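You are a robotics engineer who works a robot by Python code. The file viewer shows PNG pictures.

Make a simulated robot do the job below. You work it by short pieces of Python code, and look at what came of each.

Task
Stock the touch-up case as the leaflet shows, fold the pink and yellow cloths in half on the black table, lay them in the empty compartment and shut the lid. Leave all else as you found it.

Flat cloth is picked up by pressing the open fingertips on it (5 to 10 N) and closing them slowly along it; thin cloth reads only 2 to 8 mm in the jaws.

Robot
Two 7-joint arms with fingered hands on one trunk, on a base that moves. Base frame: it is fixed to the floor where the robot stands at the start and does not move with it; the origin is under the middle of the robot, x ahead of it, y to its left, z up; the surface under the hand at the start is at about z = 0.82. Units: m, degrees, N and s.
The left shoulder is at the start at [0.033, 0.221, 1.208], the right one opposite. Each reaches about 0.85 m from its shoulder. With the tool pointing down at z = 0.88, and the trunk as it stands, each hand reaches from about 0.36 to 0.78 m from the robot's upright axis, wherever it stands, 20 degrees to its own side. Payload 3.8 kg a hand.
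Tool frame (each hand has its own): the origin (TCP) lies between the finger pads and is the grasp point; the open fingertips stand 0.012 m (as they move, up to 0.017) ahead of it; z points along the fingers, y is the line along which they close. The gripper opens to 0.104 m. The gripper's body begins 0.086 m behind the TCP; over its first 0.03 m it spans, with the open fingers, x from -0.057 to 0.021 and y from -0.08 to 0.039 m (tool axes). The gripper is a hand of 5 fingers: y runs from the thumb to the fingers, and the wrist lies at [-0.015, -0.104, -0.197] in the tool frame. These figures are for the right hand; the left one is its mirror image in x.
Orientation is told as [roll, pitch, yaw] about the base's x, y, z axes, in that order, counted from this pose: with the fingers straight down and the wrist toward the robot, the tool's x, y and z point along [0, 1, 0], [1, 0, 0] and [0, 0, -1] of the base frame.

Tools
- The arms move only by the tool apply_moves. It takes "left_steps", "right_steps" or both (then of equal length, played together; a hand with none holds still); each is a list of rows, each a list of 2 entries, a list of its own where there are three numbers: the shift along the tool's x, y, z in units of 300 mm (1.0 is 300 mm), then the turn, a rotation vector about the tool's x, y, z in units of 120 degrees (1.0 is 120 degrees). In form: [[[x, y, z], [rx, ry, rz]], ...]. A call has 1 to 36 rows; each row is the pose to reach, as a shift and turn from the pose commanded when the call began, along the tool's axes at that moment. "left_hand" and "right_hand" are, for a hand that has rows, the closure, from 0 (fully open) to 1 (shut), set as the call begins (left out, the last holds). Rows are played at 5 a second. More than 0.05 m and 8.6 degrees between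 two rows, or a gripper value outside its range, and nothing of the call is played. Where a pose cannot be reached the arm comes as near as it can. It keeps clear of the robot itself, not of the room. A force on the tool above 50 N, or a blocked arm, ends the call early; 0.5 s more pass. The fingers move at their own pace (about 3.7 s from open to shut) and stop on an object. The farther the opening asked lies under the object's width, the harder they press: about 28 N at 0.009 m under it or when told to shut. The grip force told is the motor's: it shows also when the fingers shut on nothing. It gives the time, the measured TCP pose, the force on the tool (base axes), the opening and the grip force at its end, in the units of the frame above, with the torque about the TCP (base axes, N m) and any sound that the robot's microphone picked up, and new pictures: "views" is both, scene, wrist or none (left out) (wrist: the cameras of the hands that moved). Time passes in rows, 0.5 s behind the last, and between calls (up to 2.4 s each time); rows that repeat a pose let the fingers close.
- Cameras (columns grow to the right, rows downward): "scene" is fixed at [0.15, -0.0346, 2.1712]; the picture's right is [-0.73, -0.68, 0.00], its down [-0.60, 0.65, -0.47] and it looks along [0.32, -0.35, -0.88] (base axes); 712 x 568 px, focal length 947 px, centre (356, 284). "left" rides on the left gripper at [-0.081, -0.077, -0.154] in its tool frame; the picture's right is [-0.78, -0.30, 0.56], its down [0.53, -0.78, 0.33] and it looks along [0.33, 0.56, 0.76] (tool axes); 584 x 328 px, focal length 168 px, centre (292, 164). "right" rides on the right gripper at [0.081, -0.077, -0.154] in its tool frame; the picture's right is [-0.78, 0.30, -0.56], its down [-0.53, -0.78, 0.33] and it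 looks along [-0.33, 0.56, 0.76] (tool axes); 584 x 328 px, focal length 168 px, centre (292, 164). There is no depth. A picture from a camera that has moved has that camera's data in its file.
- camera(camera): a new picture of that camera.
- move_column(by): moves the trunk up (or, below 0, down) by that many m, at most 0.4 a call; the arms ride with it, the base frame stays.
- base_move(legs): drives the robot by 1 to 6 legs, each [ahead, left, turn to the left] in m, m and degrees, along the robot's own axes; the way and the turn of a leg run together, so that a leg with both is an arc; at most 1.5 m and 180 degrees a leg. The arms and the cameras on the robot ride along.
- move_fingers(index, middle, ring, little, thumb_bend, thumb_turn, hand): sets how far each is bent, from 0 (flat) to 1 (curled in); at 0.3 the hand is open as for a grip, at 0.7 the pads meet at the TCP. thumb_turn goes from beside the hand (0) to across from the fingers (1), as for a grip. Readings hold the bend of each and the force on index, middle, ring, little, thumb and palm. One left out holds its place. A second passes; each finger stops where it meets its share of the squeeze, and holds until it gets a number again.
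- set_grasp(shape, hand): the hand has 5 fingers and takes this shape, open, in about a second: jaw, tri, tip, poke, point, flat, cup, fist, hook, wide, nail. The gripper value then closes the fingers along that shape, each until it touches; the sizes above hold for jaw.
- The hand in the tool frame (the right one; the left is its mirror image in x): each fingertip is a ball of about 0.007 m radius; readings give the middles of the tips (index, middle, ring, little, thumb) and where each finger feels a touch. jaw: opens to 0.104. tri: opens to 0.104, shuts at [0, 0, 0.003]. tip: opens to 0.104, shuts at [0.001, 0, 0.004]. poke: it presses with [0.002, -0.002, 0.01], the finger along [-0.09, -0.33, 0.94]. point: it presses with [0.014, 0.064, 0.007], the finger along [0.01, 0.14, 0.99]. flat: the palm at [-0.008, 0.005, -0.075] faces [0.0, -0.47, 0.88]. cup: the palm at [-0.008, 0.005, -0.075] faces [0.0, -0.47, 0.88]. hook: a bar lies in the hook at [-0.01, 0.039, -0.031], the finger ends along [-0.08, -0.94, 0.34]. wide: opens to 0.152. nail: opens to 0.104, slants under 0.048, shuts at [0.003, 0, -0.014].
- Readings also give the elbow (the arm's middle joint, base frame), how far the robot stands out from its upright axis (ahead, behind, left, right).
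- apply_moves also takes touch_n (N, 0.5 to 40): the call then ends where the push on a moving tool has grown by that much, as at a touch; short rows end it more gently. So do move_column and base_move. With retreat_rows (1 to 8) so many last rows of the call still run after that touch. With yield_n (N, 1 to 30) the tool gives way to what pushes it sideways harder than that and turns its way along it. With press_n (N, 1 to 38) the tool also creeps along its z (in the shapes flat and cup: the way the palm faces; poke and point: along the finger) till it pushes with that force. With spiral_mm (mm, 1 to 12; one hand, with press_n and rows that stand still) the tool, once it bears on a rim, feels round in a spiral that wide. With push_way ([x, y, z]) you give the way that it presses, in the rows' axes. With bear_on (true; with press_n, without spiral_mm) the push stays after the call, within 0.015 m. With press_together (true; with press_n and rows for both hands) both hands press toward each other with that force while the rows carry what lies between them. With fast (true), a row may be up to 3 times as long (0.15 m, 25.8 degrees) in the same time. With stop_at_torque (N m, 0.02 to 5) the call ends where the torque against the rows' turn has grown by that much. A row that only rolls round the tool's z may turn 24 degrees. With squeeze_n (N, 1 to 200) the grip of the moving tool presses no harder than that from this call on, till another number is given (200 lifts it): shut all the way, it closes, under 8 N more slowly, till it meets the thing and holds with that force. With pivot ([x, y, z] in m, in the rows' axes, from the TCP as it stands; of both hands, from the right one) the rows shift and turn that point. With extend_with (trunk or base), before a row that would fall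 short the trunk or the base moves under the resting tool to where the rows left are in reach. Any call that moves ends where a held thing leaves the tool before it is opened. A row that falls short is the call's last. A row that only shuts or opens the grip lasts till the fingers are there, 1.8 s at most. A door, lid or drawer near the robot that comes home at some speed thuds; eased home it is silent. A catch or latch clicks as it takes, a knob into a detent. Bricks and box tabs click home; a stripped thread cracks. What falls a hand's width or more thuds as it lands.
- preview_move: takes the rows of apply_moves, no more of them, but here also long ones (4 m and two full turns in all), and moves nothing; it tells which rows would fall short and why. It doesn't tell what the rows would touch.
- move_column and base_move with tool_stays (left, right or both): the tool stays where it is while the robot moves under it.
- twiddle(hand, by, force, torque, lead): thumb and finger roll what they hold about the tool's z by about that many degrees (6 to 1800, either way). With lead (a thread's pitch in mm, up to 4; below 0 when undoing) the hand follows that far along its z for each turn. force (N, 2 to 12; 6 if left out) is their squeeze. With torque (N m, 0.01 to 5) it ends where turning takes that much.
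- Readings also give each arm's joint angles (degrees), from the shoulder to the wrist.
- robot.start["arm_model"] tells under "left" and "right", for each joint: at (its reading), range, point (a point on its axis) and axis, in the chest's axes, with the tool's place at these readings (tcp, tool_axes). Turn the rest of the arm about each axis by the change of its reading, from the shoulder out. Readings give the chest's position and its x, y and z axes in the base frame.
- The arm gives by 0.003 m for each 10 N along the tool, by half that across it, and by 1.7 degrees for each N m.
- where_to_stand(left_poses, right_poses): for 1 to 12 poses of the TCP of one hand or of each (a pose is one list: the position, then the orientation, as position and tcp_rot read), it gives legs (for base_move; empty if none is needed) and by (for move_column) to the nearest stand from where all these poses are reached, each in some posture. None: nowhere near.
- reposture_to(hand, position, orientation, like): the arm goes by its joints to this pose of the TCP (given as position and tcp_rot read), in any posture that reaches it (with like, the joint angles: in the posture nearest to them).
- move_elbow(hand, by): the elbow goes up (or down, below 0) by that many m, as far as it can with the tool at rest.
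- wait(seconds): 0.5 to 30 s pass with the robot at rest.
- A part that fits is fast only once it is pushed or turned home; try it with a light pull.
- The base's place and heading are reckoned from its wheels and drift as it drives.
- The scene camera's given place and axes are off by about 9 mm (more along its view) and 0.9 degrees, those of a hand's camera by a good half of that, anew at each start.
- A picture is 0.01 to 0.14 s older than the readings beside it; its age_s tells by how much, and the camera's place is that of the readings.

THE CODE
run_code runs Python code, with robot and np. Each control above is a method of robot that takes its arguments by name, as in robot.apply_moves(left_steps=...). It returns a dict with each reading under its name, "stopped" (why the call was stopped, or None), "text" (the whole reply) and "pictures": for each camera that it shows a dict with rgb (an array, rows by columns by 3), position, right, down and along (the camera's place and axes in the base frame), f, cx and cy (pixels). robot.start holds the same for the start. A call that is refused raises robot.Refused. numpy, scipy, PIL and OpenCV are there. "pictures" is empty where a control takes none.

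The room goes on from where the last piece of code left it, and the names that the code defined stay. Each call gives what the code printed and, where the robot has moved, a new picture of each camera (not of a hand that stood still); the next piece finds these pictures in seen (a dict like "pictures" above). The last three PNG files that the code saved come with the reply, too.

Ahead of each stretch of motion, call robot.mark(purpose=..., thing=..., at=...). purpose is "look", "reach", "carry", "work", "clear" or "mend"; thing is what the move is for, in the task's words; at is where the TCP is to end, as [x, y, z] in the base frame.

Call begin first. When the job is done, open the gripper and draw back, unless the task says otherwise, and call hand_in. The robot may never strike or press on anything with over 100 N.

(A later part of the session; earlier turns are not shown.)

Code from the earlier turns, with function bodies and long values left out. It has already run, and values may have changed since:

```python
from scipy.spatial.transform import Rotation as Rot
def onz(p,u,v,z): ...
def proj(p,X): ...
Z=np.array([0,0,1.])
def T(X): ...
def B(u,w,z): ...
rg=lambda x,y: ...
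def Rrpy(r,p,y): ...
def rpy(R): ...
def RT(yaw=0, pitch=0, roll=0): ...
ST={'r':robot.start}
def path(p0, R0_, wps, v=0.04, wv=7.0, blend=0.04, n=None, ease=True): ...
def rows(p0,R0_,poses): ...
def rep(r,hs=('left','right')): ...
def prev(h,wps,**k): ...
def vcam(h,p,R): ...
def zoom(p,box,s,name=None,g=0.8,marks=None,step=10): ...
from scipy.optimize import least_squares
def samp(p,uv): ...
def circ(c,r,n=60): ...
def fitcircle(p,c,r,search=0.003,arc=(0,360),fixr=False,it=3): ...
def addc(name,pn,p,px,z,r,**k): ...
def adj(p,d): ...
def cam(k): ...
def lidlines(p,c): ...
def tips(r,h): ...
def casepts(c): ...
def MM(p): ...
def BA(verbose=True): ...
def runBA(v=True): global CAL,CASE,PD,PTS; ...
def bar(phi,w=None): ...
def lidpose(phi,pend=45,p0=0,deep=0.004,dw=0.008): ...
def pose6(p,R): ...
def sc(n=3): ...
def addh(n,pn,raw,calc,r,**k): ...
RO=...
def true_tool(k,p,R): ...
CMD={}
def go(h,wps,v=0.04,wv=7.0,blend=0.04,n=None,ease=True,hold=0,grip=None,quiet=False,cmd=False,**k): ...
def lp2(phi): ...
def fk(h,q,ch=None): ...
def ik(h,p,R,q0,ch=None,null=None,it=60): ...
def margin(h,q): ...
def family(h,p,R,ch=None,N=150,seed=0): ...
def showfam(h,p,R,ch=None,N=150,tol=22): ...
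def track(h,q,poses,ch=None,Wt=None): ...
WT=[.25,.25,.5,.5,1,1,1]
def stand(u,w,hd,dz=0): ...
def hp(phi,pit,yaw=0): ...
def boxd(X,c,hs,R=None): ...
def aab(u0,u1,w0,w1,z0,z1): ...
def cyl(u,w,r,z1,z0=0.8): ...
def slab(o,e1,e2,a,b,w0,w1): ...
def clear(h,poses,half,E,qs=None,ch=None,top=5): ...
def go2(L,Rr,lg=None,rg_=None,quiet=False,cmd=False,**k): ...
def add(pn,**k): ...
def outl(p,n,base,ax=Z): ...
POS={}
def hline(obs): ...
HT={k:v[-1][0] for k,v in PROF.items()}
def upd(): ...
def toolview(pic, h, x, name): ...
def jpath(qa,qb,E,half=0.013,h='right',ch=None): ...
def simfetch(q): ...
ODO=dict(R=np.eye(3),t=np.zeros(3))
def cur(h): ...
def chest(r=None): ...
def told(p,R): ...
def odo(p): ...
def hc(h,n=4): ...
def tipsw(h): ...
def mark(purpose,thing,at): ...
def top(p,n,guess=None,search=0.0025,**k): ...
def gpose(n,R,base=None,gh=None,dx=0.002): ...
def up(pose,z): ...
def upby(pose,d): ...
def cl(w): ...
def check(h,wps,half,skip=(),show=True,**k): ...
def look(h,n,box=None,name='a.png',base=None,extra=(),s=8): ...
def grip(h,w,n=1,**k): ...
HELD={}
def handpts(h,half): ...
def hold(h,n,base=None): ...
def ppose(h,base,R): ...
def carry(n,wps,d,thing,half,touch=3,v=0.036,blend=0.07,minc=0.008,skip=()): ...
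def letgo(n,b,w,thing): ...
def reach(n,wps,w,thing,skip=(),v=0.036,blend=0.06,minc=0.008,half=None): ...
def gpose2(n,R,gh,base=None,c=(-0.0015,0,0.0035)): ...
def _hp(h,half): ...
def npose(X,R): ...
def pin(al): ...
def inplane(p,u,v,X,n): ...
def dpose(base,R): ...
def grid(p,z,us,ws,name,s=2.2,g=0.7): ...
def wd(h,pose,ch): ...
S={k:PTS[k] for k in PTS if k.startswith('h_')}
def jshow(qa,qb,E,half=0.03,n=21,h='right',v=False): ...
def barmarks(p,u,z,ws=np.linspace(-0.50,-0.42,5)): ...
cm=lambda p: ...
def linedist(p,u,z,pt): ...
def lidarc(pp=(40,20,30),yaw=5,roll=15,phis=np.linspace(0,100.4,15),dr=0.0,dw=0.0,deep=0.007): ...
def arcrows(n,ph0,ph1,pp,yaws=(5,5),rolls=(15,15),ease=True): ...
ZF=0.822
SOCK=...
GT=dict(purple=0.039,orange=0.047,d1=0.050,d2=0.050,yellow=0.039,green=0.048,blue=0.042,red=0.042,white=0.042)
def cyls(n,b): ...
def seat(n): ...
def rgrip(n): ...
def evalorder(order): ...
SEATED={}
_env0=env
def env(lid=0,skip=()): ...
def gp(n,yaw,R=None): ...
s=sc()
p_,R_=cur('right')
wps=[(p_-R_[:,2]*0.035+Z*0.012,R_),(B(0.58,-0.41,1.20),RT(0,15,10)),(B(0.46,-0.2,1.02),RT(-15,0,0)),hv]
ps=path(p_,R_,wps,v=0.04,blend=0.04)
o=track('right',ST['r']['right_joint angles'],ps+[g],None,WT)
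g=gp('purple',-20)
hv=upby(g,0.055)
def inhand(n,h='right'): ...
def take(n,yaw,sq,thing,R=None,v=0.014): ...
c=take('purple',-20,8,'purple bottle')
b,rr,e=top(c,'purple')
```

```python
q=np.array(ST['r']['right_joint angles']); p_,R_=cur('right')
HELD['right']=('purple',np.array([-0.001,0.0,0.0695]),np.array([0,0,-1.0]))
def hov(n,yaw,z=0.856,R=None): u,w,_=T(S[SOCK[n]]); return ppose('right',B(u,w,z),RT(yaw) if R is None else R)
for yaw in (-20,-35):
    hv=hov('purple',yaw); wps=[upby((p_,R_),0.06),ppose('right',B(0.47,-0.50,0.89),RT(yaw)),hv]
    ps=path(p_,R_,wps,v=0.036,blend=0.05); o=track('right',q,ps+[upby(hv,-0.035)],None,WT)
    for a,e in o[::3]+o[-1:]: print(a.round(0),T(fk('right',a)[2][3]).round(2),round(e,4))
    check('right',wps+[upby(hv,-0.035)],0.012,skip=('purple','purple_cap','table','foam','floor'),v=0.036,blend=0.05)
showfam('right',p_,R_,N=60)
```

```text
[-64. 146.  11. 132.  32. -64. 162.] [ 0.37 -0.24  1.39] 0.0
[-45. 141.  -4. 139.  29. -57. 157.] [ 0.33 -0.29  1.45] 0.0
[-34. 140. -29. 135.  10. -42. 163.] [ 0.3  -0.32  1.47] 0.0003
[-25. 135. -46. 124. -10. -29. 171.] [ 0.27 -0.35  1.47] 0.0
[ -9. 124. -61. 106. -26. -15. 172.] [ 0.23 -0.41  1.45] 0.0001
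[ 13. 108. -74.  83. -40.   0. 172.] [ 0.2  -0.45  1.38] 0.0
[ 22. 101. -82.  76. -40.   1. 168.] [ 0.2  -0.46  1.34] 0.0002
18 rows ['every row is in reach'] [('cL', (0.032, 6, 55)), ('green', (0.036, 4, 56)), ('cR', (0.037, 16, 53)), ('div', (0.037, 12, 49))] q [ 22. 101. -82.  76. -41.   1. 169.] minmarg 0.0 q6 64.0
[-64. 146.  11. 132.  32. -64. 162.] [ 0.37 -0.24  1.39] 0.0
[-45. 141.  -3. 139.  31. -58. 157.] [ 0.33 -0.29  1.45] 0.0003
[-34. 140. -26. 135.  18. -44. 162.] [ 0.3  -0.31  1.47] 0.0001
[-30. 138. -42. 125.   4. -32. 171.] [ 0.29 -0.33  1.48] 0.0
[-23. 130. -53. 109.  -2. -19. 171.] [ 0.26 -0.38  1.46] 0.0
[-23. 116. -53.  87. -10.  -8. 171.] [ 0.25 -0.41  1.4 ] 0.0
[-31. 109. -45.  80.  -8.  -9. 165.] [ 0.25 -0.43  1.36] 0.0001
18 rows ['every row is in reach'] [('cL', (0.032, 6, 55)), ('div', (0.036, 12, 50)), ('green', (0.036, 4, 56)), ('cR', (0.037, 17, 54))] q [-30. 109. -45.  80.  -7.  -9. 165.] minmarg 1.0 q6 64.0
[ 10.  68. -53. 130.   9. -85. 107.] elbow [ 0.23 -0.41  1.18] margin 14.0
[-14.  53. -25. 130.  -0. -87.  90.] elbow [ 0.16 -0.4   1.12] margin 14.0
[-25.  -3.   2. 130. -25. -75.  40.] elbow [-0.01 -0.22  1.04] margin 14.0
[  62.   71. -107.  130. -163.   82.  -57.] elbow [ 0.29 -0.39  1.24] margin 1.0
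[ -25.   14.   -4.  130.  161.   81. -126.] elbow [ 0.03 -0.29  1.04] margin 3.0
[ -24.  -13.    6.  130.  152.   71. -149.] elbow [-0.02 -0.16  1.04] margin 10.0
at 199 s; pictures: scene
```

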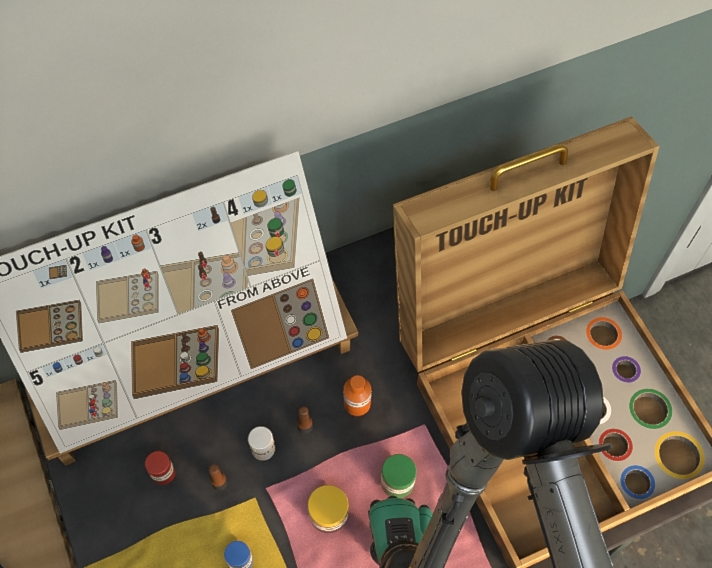

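```python
mark('carry','purple bottle',ppose('right',seat('purple'),RT(-25))[0])
r=robot.move_elbow(hand='right',by=-0.2); ST['r']=r; rep(r,('right',)); print(r['right_touch'])
q=np.array(r['right_joint angles']); p_,R_=cur('right')
hv=hov('purple',-25); wps=[upby((p_,R_),0.06),ppose('right',B(0.47,-0.50,0.89),RT(-25)),hv]
ps=path(p_,R_,wps,v=0.036,blend=0.05); o=track('right',q,ps+[upby(hv,-0.035)],None,WT)
for a,e in o[::3]+o[-1:]: print(a.round(0),T(fk('right',a)[2][3]).round(2),round(e,4))
check('right',wps+[upby(hv,-0.035)],0.012,skip=('purple','purple_cap','table','foam','floor'),v=0.036,blend=0.05)
```

```text
t 199.8 stopped: None
right T [ 0.4023 -0.1307  0.8861] rpy [-0.2, 0.1, -43.2] F [0.2, -0.4, 0.2] w 0.0115 g 6.1 elbow [ 0.3721 -0.2364  1.378 ] q [-66.6, 146.9, 11.3, 129.8, 31.1, -63.8, 163.2] ff [2.4, 2.3, 0.0, 0.0, 5.1, 0.1]
    right hand out of reach, approached as far as the arm can: row 1
    robot x, y, heading: [0.0002, 0.0111, -0.2]
    chest position: [-0.0298, 0.0125, 1.311]
[[0.0045, 0.0068, 0.0039], [-0.0067, 0.0066, 0.004], None, None, [0.0003, -0.0092, 0.0028]]
[-64. 146.  11. 132.  32. -64. 162.] [ 0.37 -0.24  1.39] 0.0
[-45. 141.  -4. 139.  30. -57. 157.] [ 0.33 -0.29  1.45] 0.0
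[-34. 140. -28. 135.  12. -43. 163.] [ 0.3  -0.31  1.47] 0.0002
[-26. 136. -45. 124.  -5. -30. 170.] [ 0.27 -0.35  1.47] 0.0
[-14. 126. -58. 107. -17. -16. 170.] [ 0.24 -0.4   1.45] 0.0
[ -4. 111. -64.  85. -29.  -4. 172.] [ 0.22 -0.44  1.39] 0.0001
[ -5. 103. -61.  78. -30.  -4. 169.] [ 0.22 -0.45  1.35] 0.0
18 rows ['every row is in reach'] [('cL', (0.032, 6, 55)), ('green', (0.036, 4, 56)), ('cR', (0.037, 16, 54)), ('div', (0.037, 12, 50))] q [ -6. 103. -61.  78. -31.  -4. 170.] minmarg 0.0 q6 64.0
at 200 s; pictures: scene
```

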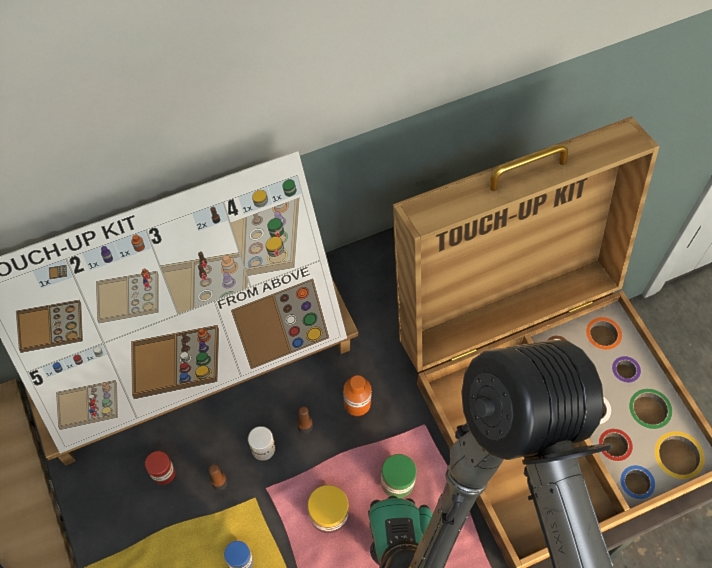

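```python
r=go('right',wps,v=0.034,blend=0.05); print(r['right_touch'])
def ringfit(c,k,arc=(0,360),search=0.003):
    cc,rr,e=fitcircle(c,S[k],RO[k],search=search,arc=arc); return cc,rr,e
def sockview(n,name='a.png',s=9,half=(60,50)):
    c=hc('right'); p_,R_=cur('right'); b=p_+R_@HELD['right'][1]; k=SOCK[n]; uv=proj(c,S[k])
    zoom(c,(int(uv[0])-half[0]+15,int(uv[1])-half[1],int(uv[0])+half[0]+15,int(uv[1])+half[1]),s,name,g=0.7,marks=outl(c,n,b)+[proj(c,circ(S[kk],RO[kk])) for kk in S])
    for kk in S:
        cc,rr,e=ringfit(c,kk); print(kk,proj(c,S[kk]).round(0),(T(cc)-T(S[kk]))[:2],round(rr-RO[kk],4),round(e,5))
    print('base',T(b),'socket',T(S[k])); return c
c=sockview('purple')
```

```text
t 204.0 stopped: None
right T [ 0.497  -0.5778  0.9235] rpy [0.3, -0.1, -48.0] F [0.1, 0.0, 0.1] w 0.0096 g 5.5 elbow [ 0.211  -0.4483  1.3742] q [2.8, 107.8, -67.4, 81.6, -4.5, -1.7, 143.7] ff [3.5, 4.9, 0.1, 0.0, 5.2, 0.1]
    right joints allow a turn about the tool's z of: [40.0, 0.0]
    robot x, y, heading: [0.0002, 0.0111, -0.2]
    chest position: [-0.0299, 0.0124, 1.311]
[[0.0053, 0.0064, 0.0032], [-0.0061, 0.0061, 0.004], None, None, [0.0001, -0.0089, 0.0024]]
h_b1 [210. 155.] [0.0011 0.0018] -0.0033 0.00072
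h_b2 [206. 191.] [0.0005 0.0011] -0.0034 0.00069
h_blue [184. 378.] [-0.0038 -0.002 ] 0.0003 0.00104
h_green [260. 260.] [-0.0008  0.0045] -0.0004 0.00015
h_orange [260. 168.] [-0.0008  0.0013] -0.0037 0.00083
h_purple [260. 208.] [-0.0008  0.    ] -0.0023 0.00095
h_red [193. 300.] [0.0002 0.001 ] -0.0034 0.00069
h_white [200. 238.] [-0.0007  0.0047] 0.0 0.0001
h_yellow [260. 332.] [-0.0013  0.004 ] 0.0 0.00044
base [ 0.4972 -0.5775  0.854 ] socket [ 0.4963 -0.5774  0.839 ]
at 204 s; pictures: scene, right, a.png
```

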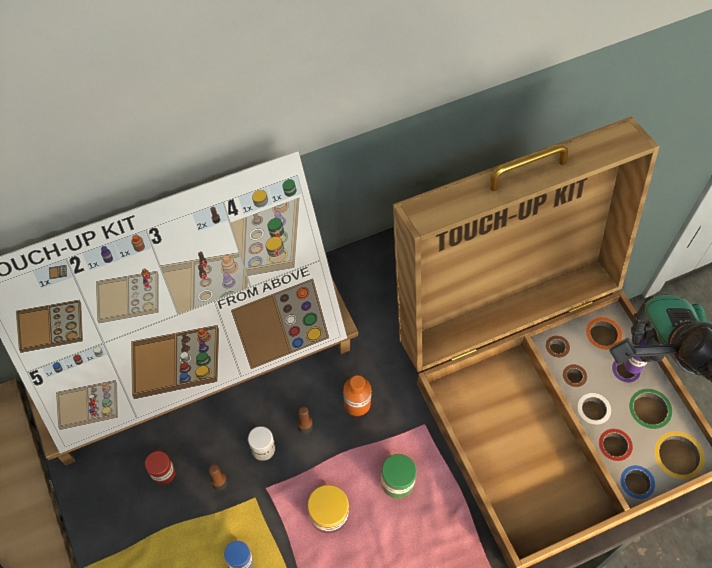

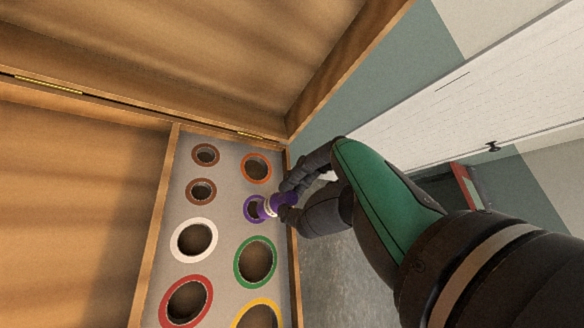

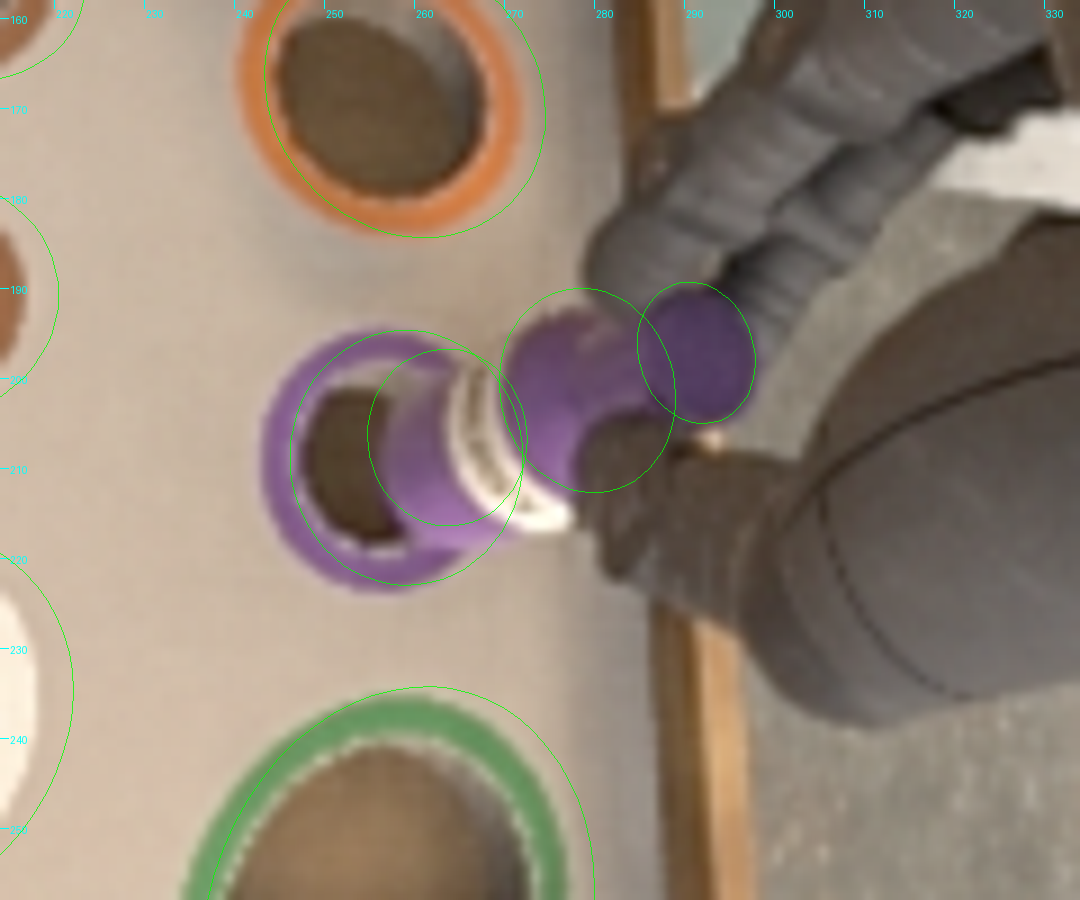

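```python
p_,R_=cur('right'); b0=p_+R_@HELD['right'][1]
def edgefit(c,pts,z,r,guess):
    X=np.array([onz(c,u,v,z) for u,v in pts]); s_=least_squares(lambda x:np.linalg.norm(X[:,:2]-x,axis=1)-r,guess[:2]); return np.array([*s_.x,z]),s_.fun
zoom(c,(238,185,305,228),16,'a.png',g=0.8,marks=[])
tp,rr,e=fitcircle(c,b0+Z*0.073,0.0086,search=0.002); print(T(tp),rr,e)
off=np.mean([T(ringfit(c,k,search=0.006)[0])-T(S[k]) for k in ['h_green','h_white']],0); print(off)
```

```text
[ 0.4967 -0.578   0.927 ] 0.008708622913270106 0.00029499505320351987
[1.00e-04 2.95e-03 0.00e+00]
at 204 s; pictures: a.png
```

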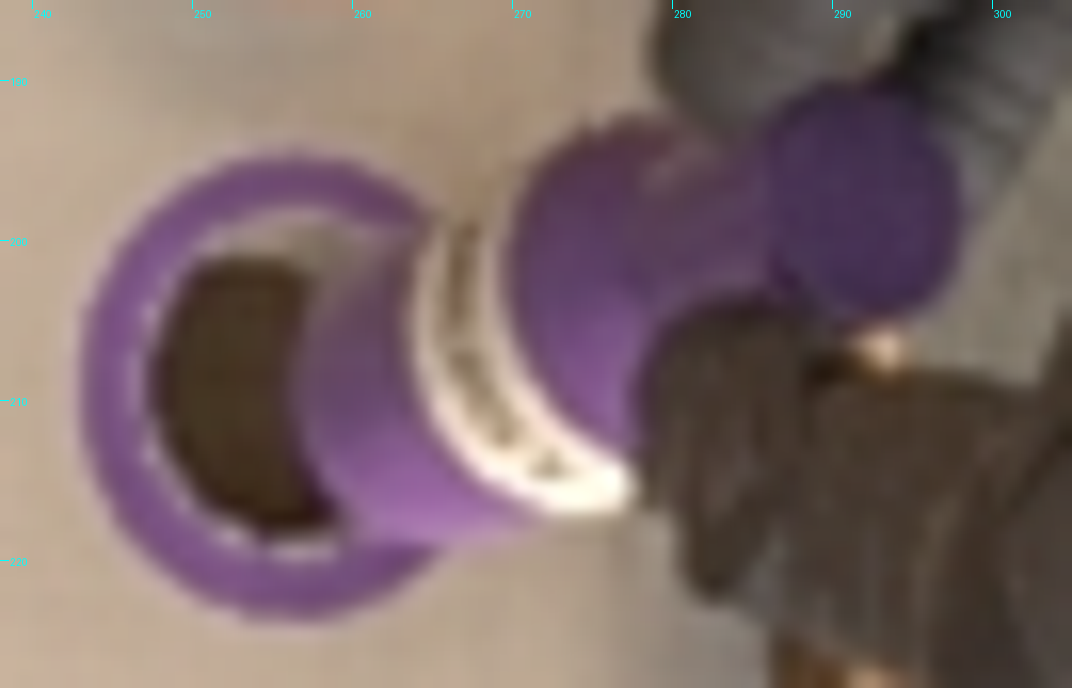

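```python
bb,f=edgefit(c,[(256.3,209),(256.8,206),(257.7,203),(257.3,213.5),(259,216.5),(261.5,218.6),(264,219.2)],b0[2],0.014,b0); print('foot',T(bb),f.round(4))
def ringfit(c,k,guess=None,arc=(0,360),search=0.002):
    g=S[k]+(B(*guess,0) if guess is not None else 0); return fitcircle(c,g,RO[k],search=search,arc=arc,fixr=True)
for k in S:
    cc,rr,e=ringfit(c,k,(-0.0008,0.0045),arc=(-20,200) if k=='h_purple' else (0,360)); print(k,(T(cc)-T(S[k]))[:2],round(e,5))
rg,f=edgefit(c,[(243,209),(256,194.4),(256,223.8),(246,199.5),(246,218.5)],0.839,0.0213,S['h_purple']); print('ring',T(rg),f.round(4))
axw=(tp-bb)/np.linalg.norm(tp-bb); print('tilt',np.degrees(np.arccos(axw[2])),T(axw))
```

```text
foot [ 0.4934 -0.5796  0.854 ] [-0.0002 -0.0002  0.0005 -0.0003  0.      0.0003  0.0001]
h_b1 [-0.0009  0.0049] 0.00017
h_b2 [-0.0006  0.0048] 0.00014
h_blue [-0.0038  0.0065] 0.00078
h_green [-0.0006  0.0044] 0.00038
h_orange [-0.0003  0.005 ] 0.00056
h_purple [-0.0005  0.005 ] 0.00015
h_red [-0.001   0.0047] 0.00012
h_white [-0.0007  0.0047] 0.00011
h_yellow [-0.0014  0.0039] 0.00053
ring [ 0.496  -0.5727  0.839 ] [-0.0002  0.0002  0.0003  0.0002  0.    ]
tilt 2.860891780911402 [0.0451 0.0214 0.9988]
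at 204 s; pictures: none, as the robot has not moved
```

```python
SO=np.array([-0.0006,0.0048])
def sockpos(n,z): return S[SOCK[n]]*[1,1,0]+B(*SO,z)
def insert(n,foot=None,axw=None,touch=3.0,v=0.005,ztop=0.846,tgt=None):
    p_,R_=cur('right')
    if foot is not None: HELD['right']=(n,R_.T@(foot-p_),R_.T@(axw if axw is not None else Z))
    a=R_@HELD['right'][2]; rv=np.cross(a,Z); Rn=Rot.from_rotvec(rv).as_matrix()@R_
    X=sockpos(n,ztop) if tgt is None else np.array([*tgt[:2],ztop]); d1_=ppose('right',X,Rn); d2_=upby(d1_,ZF-0.003-ztop)
    ps=path(p_,R_,[d1_],v=0.005,wv=2,ease=False)+path(*d1_,[d2_],v=v,ease=False)
    pv=robot.preview_move(right_steps=rows(p_,R_,ps))['text'].split('\n')[0]
    if 'every row' not in pv: print(pv); return None
    r=robot.apply_moves(right_steps=rows(p_,R_,ps),touch_n=touch); ST['r']=r; CMD['right']=cur('right'); rep(r,('right',))
    p_,R_=cur('right'); b=p_+R_@HELD['right'][1]; print('foot at',T(b),'socket',T(X)[:2],r['right_touch']); look('right',n,base=b); return b
b=insert('purple',bb,axw)
```

```text
t 206.3 stopped: stopped in row 8 (right hand): the force on the tool changed by as much as was asked; the commanded pose now lies on the row's line, as far along as the tool got
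right T [ 0.4969 -0.5729  0.8929] rpy [2.3, -1.7, -47.9] F [0.5, -0.2, 0.9] w 0.0102 g 6.5 elbow [ 0.1961 -0.4598  1.3411] q [22.0, 101.9, -82.7, 79.1, -9.5, -3.7, 143.0] ff [3.8, 5.7, 0.1, 0.0, 5.7, 0.0]
    right joints allow a turn about the tool's z of: [0.0, 0.0]
    robot x, y, heading: [0.0002, 0.0111, -0.2]
    chest position: [-0.0298, 0.0121, 1.3107]
    stopped in row 8 (right hand): the force on the tool changed by as much as was asked; the commanded pose now lies on the row's line, as far along as the tool got
foot at [ 0.4961 -0.5733  0.8233] socket [ 0.4957 -0.5726] [[0.0054, 0.006, 0.0042], [-0.0063, 0.0077, 0.0038], None, None, [-0.0015, -0.0084, 0.0028]]
at 206 s; pictures: scene, right, a.png
```

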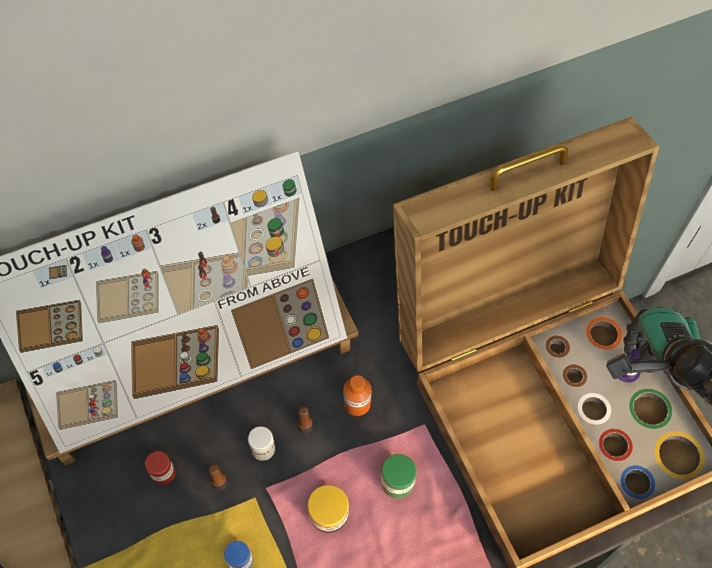

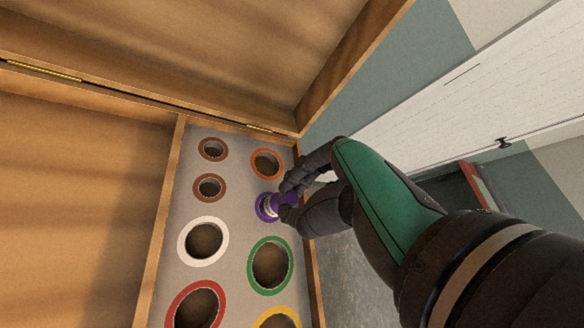

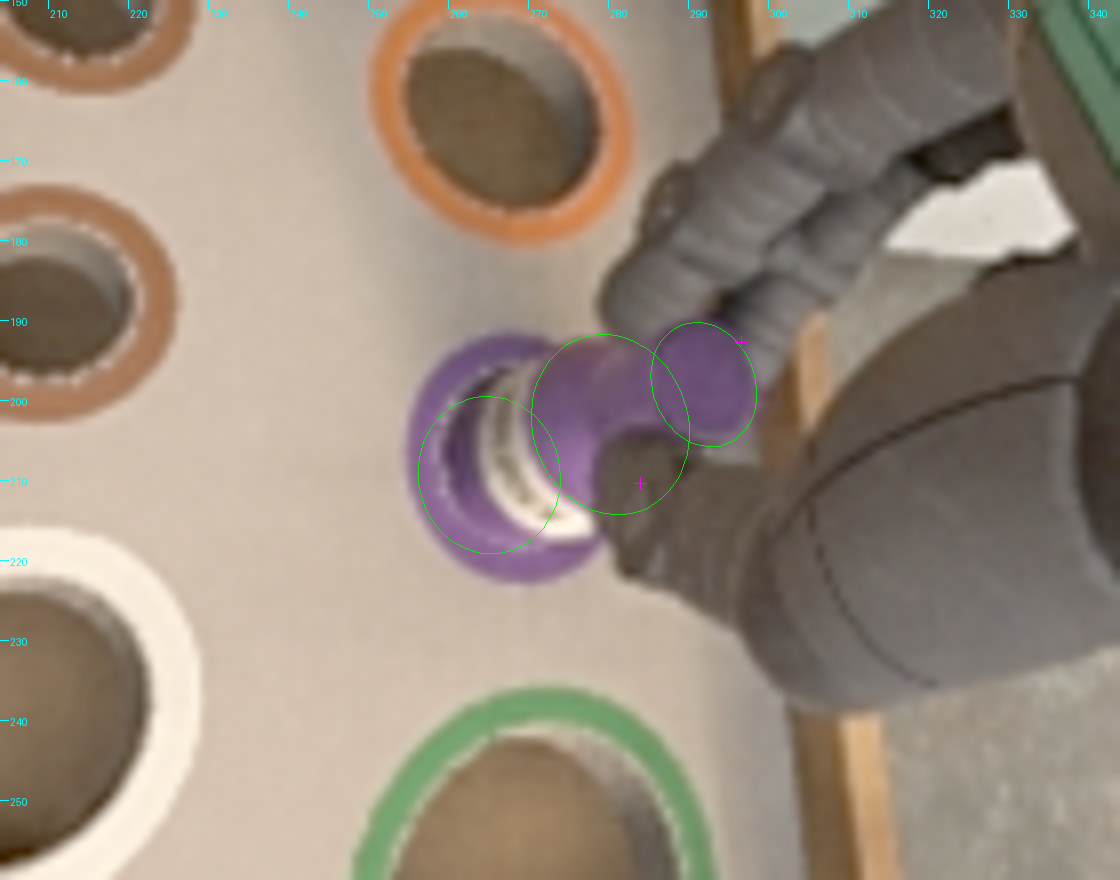

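```python
def release(n,w,thing):
    SEATED[n]=True; return letgo(n,seat(n),w,thing)
r=release('purple',0.034,'purple bottle')
def selfmotion(h,q,sgn,n=60,step=3.0):
    q=np.array(q,float); p,R,_,_=fk(h,q); out=[]; prev=None
    for i in range(n):
        P_,R_,pts,ax=fk(h,q); J=np.vstack([np.cross(ax,P_-pts).T,0.3*ax.T]); v=np.linalg.svd(J)[2][-1]
        if prev is None: v=v*np.sign((fk(h,q+v*0.5)[2][3]-pts[3])[2])*sgn
        elif v@prev<0: v=-v
        prev=v; q=track(h,q+v*step,[(p,R)])[0][0]; out.append((q.copy(),T(fk(h,q)[2][3]),margin(h,q).min()))
    return out
for a,el,m in selfmotion('right',r['right_joint angles'],-1,n=70)[::6]: print(a.round(0),el.round(2),m.round(0))
```

```text
t 208.1 None w 0.0335 g 0.0 ff [0.0, 0.0, 0.0, 0.1, 0.0, 0.0] F [0.2, -0.1, 0.5] [[0.0093, 0.0248, 0.0048], [-0.0095, 0.0237, 0.0044], [-0.025, -0.0075, -0.055], [-0.0359, -0.0066, -0.0631], [-0.0007, -0.0254, 0.003]]
[ 23. 102. -83.  79.  -8.  -4. 141.] [ 0.2  -0.46  1.34] 31.0
[ 27. 102. -87.  79.   4.  -4. 128.] [ 0.19 -0.46  1.34] 44.0
[ 32. 102. -90.  79.  15.  -4. 116.] [ 0.19 -0.46  1.34] 45.0
[ 37. 102. -94.  79.  27.  -4. 103.] [ 0.19 -0.46  1.33] 45.0
[ 43. 102. -98.  79.  37.  -5.  91.] [ 0.18 -0.47  1.33] 45.0
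[  50.  102. -104.   79.   47.   -6.   79.] [ 0.18 -0.47  1.33] 43.0
[  60.  103. -111.   79.   55.   -7.   68.] [ 0.17 -0.47  1.32] 36.0
[  71.  104. -119.   79.   61.   -9.   59.] [ 0.16 -0.47  1.31] 28.0
[  84.  106. -126.   79.   65.  -13.   50.] [ 0.15 -0.48  1.3 ] 21.0
[  97.  110. -133.   79.   66.  -17.   42.] [ 0.13 -0.48  1.28] 14.0
[ 111.  115. -138.   79.   65.  -23.   35.] [ 0.11 -0.47  1.25] 9.0
[ 123.  122. -139.   79.   61.  -30.   27.] [ 0.1  -0.47  1.22] 8.0
at 208 s; pictures: scene, right
```

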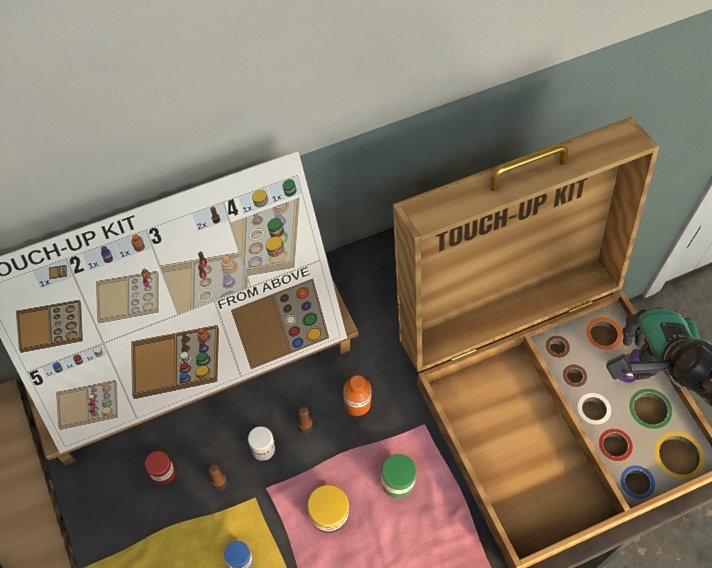

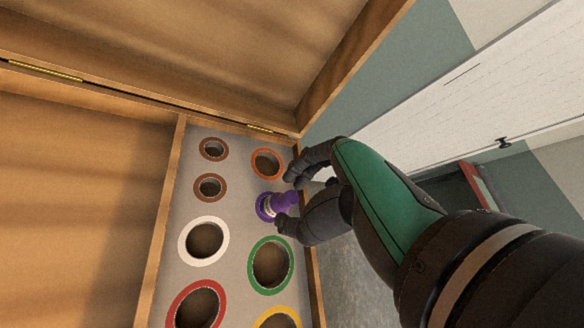

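```python
q=np.array(ST['r']['right_joint angles']); p_,R_=cur('right')
for yaw in (-10,-30,20):
    g=gp('orange',yaw); print(yaw,clear('right',[upby(g,0.06),upby(g,0.03),g],0.02+0.007+0.008,env(100.4,skip=('table',))))
g=gp('orange',-10); hv=upby(g,0.06)
wps=[upby((p_,R_),0.05),(B(0.52,-0.3,0.97),RT(-15)),hv]
ps=path(p_,R_,wps+[g],v=0.04,blend=0.05); o=track('right',q,ps,None,WT)
for a,e in o[::3]+o[-1:]: print(a.round(0),T(fk('right',a)[2][3]).round(2),round(e,4))
check('right',wps+[g],0.03,skip=('table',))
k=showfam('right',*hv,N=80,tol=20)
for a,el,m in selfmotion('right',o[-3][0],-1,n=70)[::8]: print(a.round(0),el.round(2),m.round(0))
```

```text
-10 [('leaflet', (0.004, 1, 3)), ('shelf', (0.007, 1, 3)), ('orange_cap', (0.008, 2, 14)), ('leg', (0.011, 2, 3)), ('orange', (0.013, 2, 24))]
-30 [('leaflet', (0.008, 1, 3)), ('orange_cap', (0.008, 2, 14)), ('shelf', (0.009, 1, 3)), ('orange', (0.013, 2, 24)), ('leg', (0.014, 2, 3))]
20 [('leaflet', (0.005, 1, 9)), ('shelf', (0.007, 1, 9)), ('orange_cap', (0.008, 2, 14)), ('leg', (0.012, 2, 9)), ('orange', (0.013, 2, 24))]
[ 19. 104. -80.  81.  -6.  -3. 141.] [ 0.2  -0.46  1.35] 0.0
[  3. 115. -64.  98.   8. -10. 132.] [ 0.21 -0.44  1.41] 0.0002
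[ -5. 118. -47. 112.  25. -24. 119.] [ 0.22 -0.42  1.43] 0.0
[-14. 107. -23. 115.  38. -42.  99.] [ 0.24 -0.43  1.37] 0.0
[ 12.  58. -21.  97.  27. -65.  59.] [ 0.24 -0.39  1.15] 0.0
[ 15.  51. -27.  87.  21. -58.  58.] [ 0.24 -0.36  1.13] 0.0002
[ 15.  51. -27.  87.  21. -58.  58.] [ 0.24 -0.36  1.13] 0.0002
16 rows ['every row is in reach'] [('shelf', (0.007, 14, 3)), ('orange', (0.008, 14, 24)), ('orange_cap', (0.008, 15, 14)), ('leaflet', (0.01, 13, 3))] q [ 15.  51. -27.  87.  21. -58.  58.] minmarg 27.0 q6 65.0
[  77.   71. -104.   95.   40.  -51.   83.] elbow [ 0.3  -0.39  1.27] margin 43.0
[ 57.  71. -80.  95.  38. -54.  77.] elbow [ 0.29 -0.39  1.25] margin 49.0
[ 31.  66. -46.  95.  33. -60.  68.] elbow [ 0.27 -0.39  1.2 ] margin 49.0
[ 16.  56. -23.  95.  26. -65.  57.] elbow [ 0.25 -0.38  1.15] margin 49.0
[ 10.  32.   2.  95.  11. -73.  35.] elbow [ 0.21 -0.3   1.07] margin 42.0
[ 14.  10.  18.  95.  -3. -74.  14.] elbow [ 0.2  -0.21  1.04] margin 33.0
[ 35. -20.  52.  95. -27. -65. -20.] elbow [ 0.22 -0.05  1.09] margin 3.0
[ 101.   65. -135.   95. -136.   44.  -87.] elbow [ 0.32 -0.37  1.31] margin 12.0
[  42.   69.  -62.   95. -144.   57. -107.] elbow [ 0.28 -0.39  1.22] margin 20.0
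[  25.   64.  -39.   95. -149.   62. -115.] elbow [ 0.26 -0.39  1.19] margin 15.0
[  13.   50.  -16.   95. -157.   68. -128.] elbow [ 0.24 -0.36  1.13] margin 7.0
[ 29. -16.  45.  95. 157.  68. 166.] elbow [ 0.21 -0.07  1.07] margin 6.0
[106. -10. 142.  95. 139.  23.  85.] elbow [ 0.34 -0.04  1.36] margin 5.0
[ 14.  52. -22.  92.  23. -63.  56.] [ 0.24 -0.37  1.13] 52.0
[ 10.  40.  -8.  92.  16. -67.  44.] [ 0.22 -0.33  1.09] 48.0
[  9.  27.   4.  92.   8. -70.  32.] [ 0.2  -0.28  1.06] 45.0
[ 12.  13.  15.  92.  -1. -70.  18.] [ 0.19 -0.22  1.04] 36.0
[ 17.   0.  27.  92. -10. -69.   5.] [ 0.19 -0.16  1.04] 23.0
[ 24. -11.  39.  92. -18. -66.  -8.] [ 0.2  -0.1   1.05] 12.0
[ 33. -20.  53.  92. -26. -62. -19.] [ 0.21 -0.05  1.08] 3.0
[ 38. -23.  60.  92. -29. -59. -25.] [ 0.22 -0.03  1.1 ] 0.0
[ 38. -23.  60.  92. -29. -59. -25.] [ 0.22 -0.03  1.1 ] 0.0
at 208 s; pictures: scene
```

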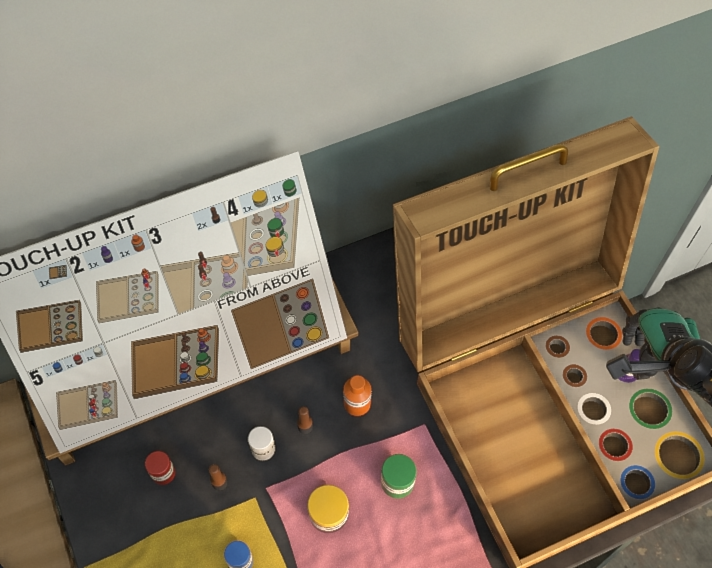

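```python
for yaw in (-40,-50,-60):
    g=gp('orange',yaw); print(yaw,clear('right',[upby(g,0.06),upby(g,0.03),g],0.027,env(100.4,skip=('table',))))
g=gp('orange',-48); hv=upby(g,0.05)
wps=[upby((p_,R_),0.05),(B(0.525,-0.27,0.965),RT(-35)),hv]
ps=path(p_,R_,wps+[g],v=0.04,blend=0.05); o=track('right',q,ps,None,WT)
for a,e in o[::3]+o[-1:]: print(a.round(0),T(fk('right',a)[2][3]).round(2),round(e,4))
ok,c=check('right',wps,0.027,skip=('table',),v=0.04,blend=0.05)
if ok and c[0][1][0]>0.006:
    mark('reach','orange bottle',g[0]); r=go('right',wps,v=0.04,blend=0.05,grip=cl(0.054))
    c=look('right','orange')
    for n in ['orange','d1','white']:
        b,rr,e=top(c,n,search=0.003); print(n,(T(b)-T(POS[n]))[:2],round(rr,4),round(e,5))
```

```text
-40 [('orange', (0.005, 2, 24)), ('orange_cap', (0.008, 2, 14)), ('shelf', (0.015, 1, 3)), ('leaflet', (0.015, 1, 3)), ('leg', (0.02, 2, 3))]
-50 [('orange', (0.005, 2, 24)), ('orange_cap', (0.008, 2, 14)), ('shelf', (0.019, 1, 3)), ('leaflet', (0.022, 1, 3)), ('leg', (0.026, 2, 3))]
-60 [('orange', (0.005, 2, 24)), ('orange_cap', (0.008, 2, 14)), ('shelf', (0.025, 1, 3)), ('leaflet', (0.03, 2, 4)), ('leg', (0.034, 2, 3))]
[ 19. 104. -80.  81.  -6.  -3. 141.] [ 0.2  -0.46  1.35] 0.0
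[ -0. 116. -61.  99.  16. -14. 131.] [ 0.21 -0.43  1.41] 0.0
[ -6. 115. -43. 113.  35. -35. 119.] [ 0.23 -0.43  1.41] 0.0002
[-12.  90. -13. 116.  37. -69. 102.] [ 0.23 -0.45  1.29] 0.0
[ 22.  48. -27.  92.  15. -90.  88.] [ 0.26 -0.34  1.13] 0.0
[ 26.  41. -33.  79.  10. -84.  91.] [ 0.27 -0.31  1.11] 0.0001
[ 26.  41. -33.  79.  10. -84.  91.] [ 0.27 -0.31  1.11] 0.0001
15 rows ['every row is in reach'] [('purple_cap', (0.016, 0, 6)), ('orange_cap', (0.018, 14, 24)), ('shelf', (0.025, 14, 1)), ('leaflet', (0.025, 14, 1))] q [ 27.  44. -29.  86.  12. -90.  88.] minmarg 25.0 q6 90.0
t 212.0 stopped: None
right T [ 0.6197 -0.1884  0.9155] rpy [0.2, 0.1, -70.7] F [0.3, -0.1, 0.2] w 0.0521 g 0.0 elbow [ 0.2784 -0.323   1.1299] q [27.8, 45.4, -31.8, 86.1, 14.2, -89.7, 89.4] ff [0.1, 0.1, 0.0, 0.0, 0.0, 0.1]
    right joints allow a turn about the tool's z of: [80.0, -160.0]
    robot x, y, heading: [0.0002, 0.0111, -0.2]
    chest position: [-0.0302, 0.0128, 1.3119]
orange [-0.0018  0.0043] 0.0108 0.00021
d1 [-0.0021  0.0004] 0.0062 0.00099
white [-0.0021  0.0021] 0.0184 0.00118
at 212 s; pictures: scene, right, a.png
```

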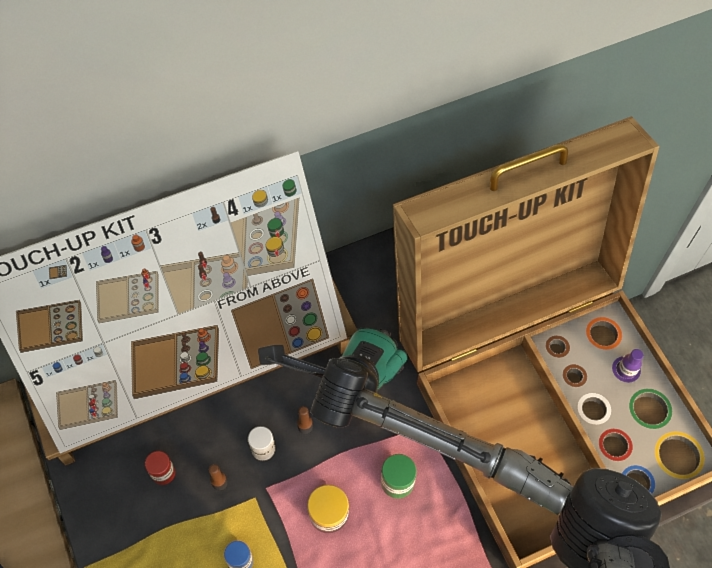

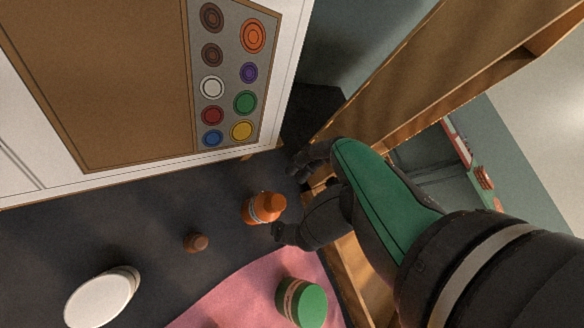

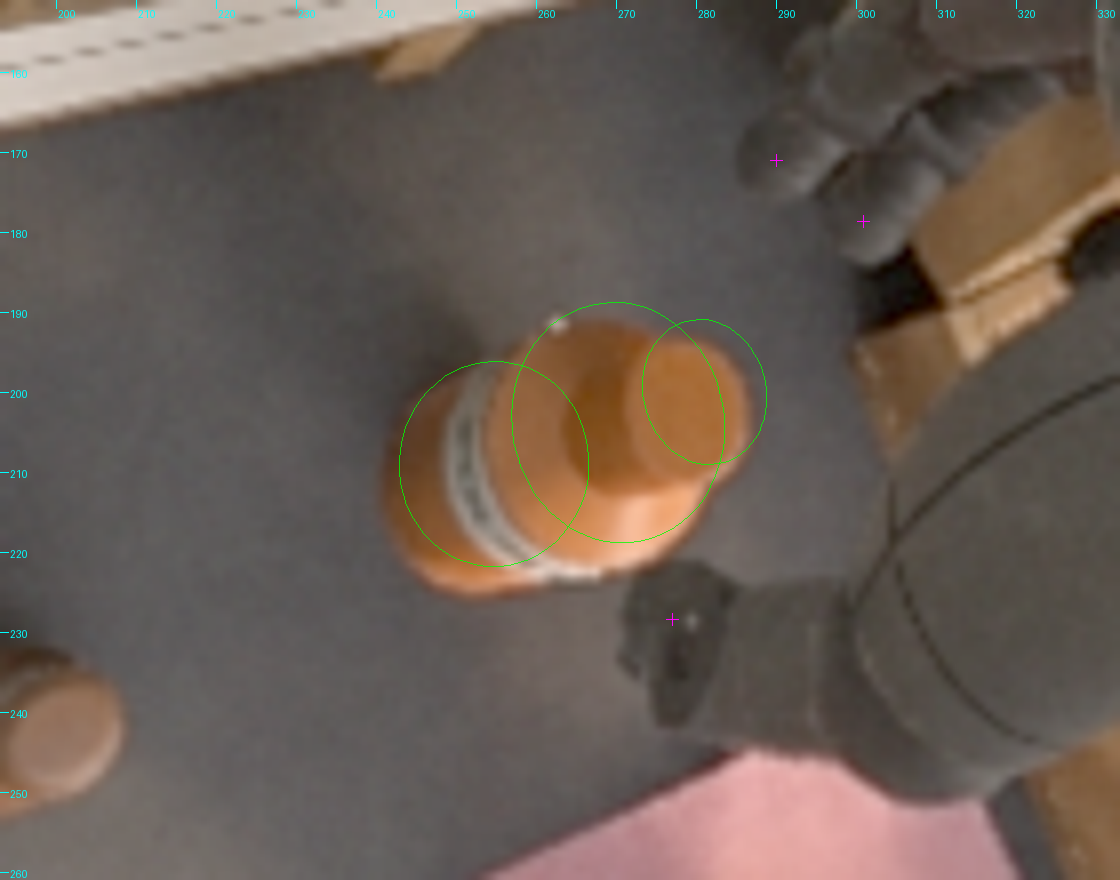

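```python
ODO['t']=ODO['t']-B(0.0,0.0045,0); SO=np.array([-0.0006,0.0003])
c=hc('right'); b,rr,e=top(c,'orange',search=0.003); print(T(b)-T(POS['orange'])); POS['orange']=b.copy(); upd()
def take(n,yaw,sq,R=None,v=0.014):
    g=gp(n,yaw,R); p_,R_=cur('right')
    pv=robot.preview_move(right_steps=rows(p_,R_,path(p_,R_,[g],v=v)))['text'].split('\n')[0]
    if 'every row' not in pv: print(pv); return None
    r=go('right',[g],v=v)
    if r['stopped'] or np.linalg.norm(cur('right')[0]-g[0])>0.003: print('NOT THERE'); return None
    r=grip('right',0.0,n=2,squeeze_n=sq); print('touch',r['right_touch'],'circle',inhand(n).round(4)); hold('right',n); print(HELD['right'][1].round(4))
    c=look('right',n); p_,R_=cur('right'); b,rr,e=top(c,n); print('top in hand',(R_.T@(b+Z*HT[n]-p_)).round(4),round(rr,4),round(e,5)); return c
c=take('orange',-48,10)
```

```text
[-0.0018 -0.0002  0.    ]
t 213.5 stopped: None
right T [ 0.6184 -0.1844  0.8638] rpy [-0.3, 0.0, -71.2] F [0.0, -0.5, 0.5] w 0.0521 g 0.0 elbow [ 0.2761 -0.3076  1.1181] q [27.8, 41.9, -35.6, 78.6, 11.5, -84.1, 92.3] ff [0.0, 0.0, 0.0, 0.0, 0.2, 0.0]
    right joints allow a turn about the tool's z of: [60.0, -80.0]
    robot x, y, heading: [0.0002, 0.0111, -0.2]
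    chest position: [-0.03, 0.0129, 1.3115]
t 215.4 None w 0.0325 g 10.4 ff [5.4, 3.6, 0.1, 0.0, 8.8, 0.0] F [0.1, -0.5, 0.3] [[0.0094, 0.0219, 0.0043], [-0.0088, 0.022, 0.0031], [-0.0249, -0.0087, -0.0621], [-0.036, -0.0076, -0.0683], [0.0007, -0.0267, 0.0032]]
touch [[0.007, 0.0181, 0.0036], [-0.0072, 0.0168, 0.0038], None, None, [0.0004, -0.0196, 0.0027]] circle [ 0.0002 -0.0015  0.0252]
[0.0004 0.0006 0.0499]
top in hand [ 0.0008  0.0021 -0.0331] 0.0104 0.00092
at 215 s; pictures: scene, right, a.png
```

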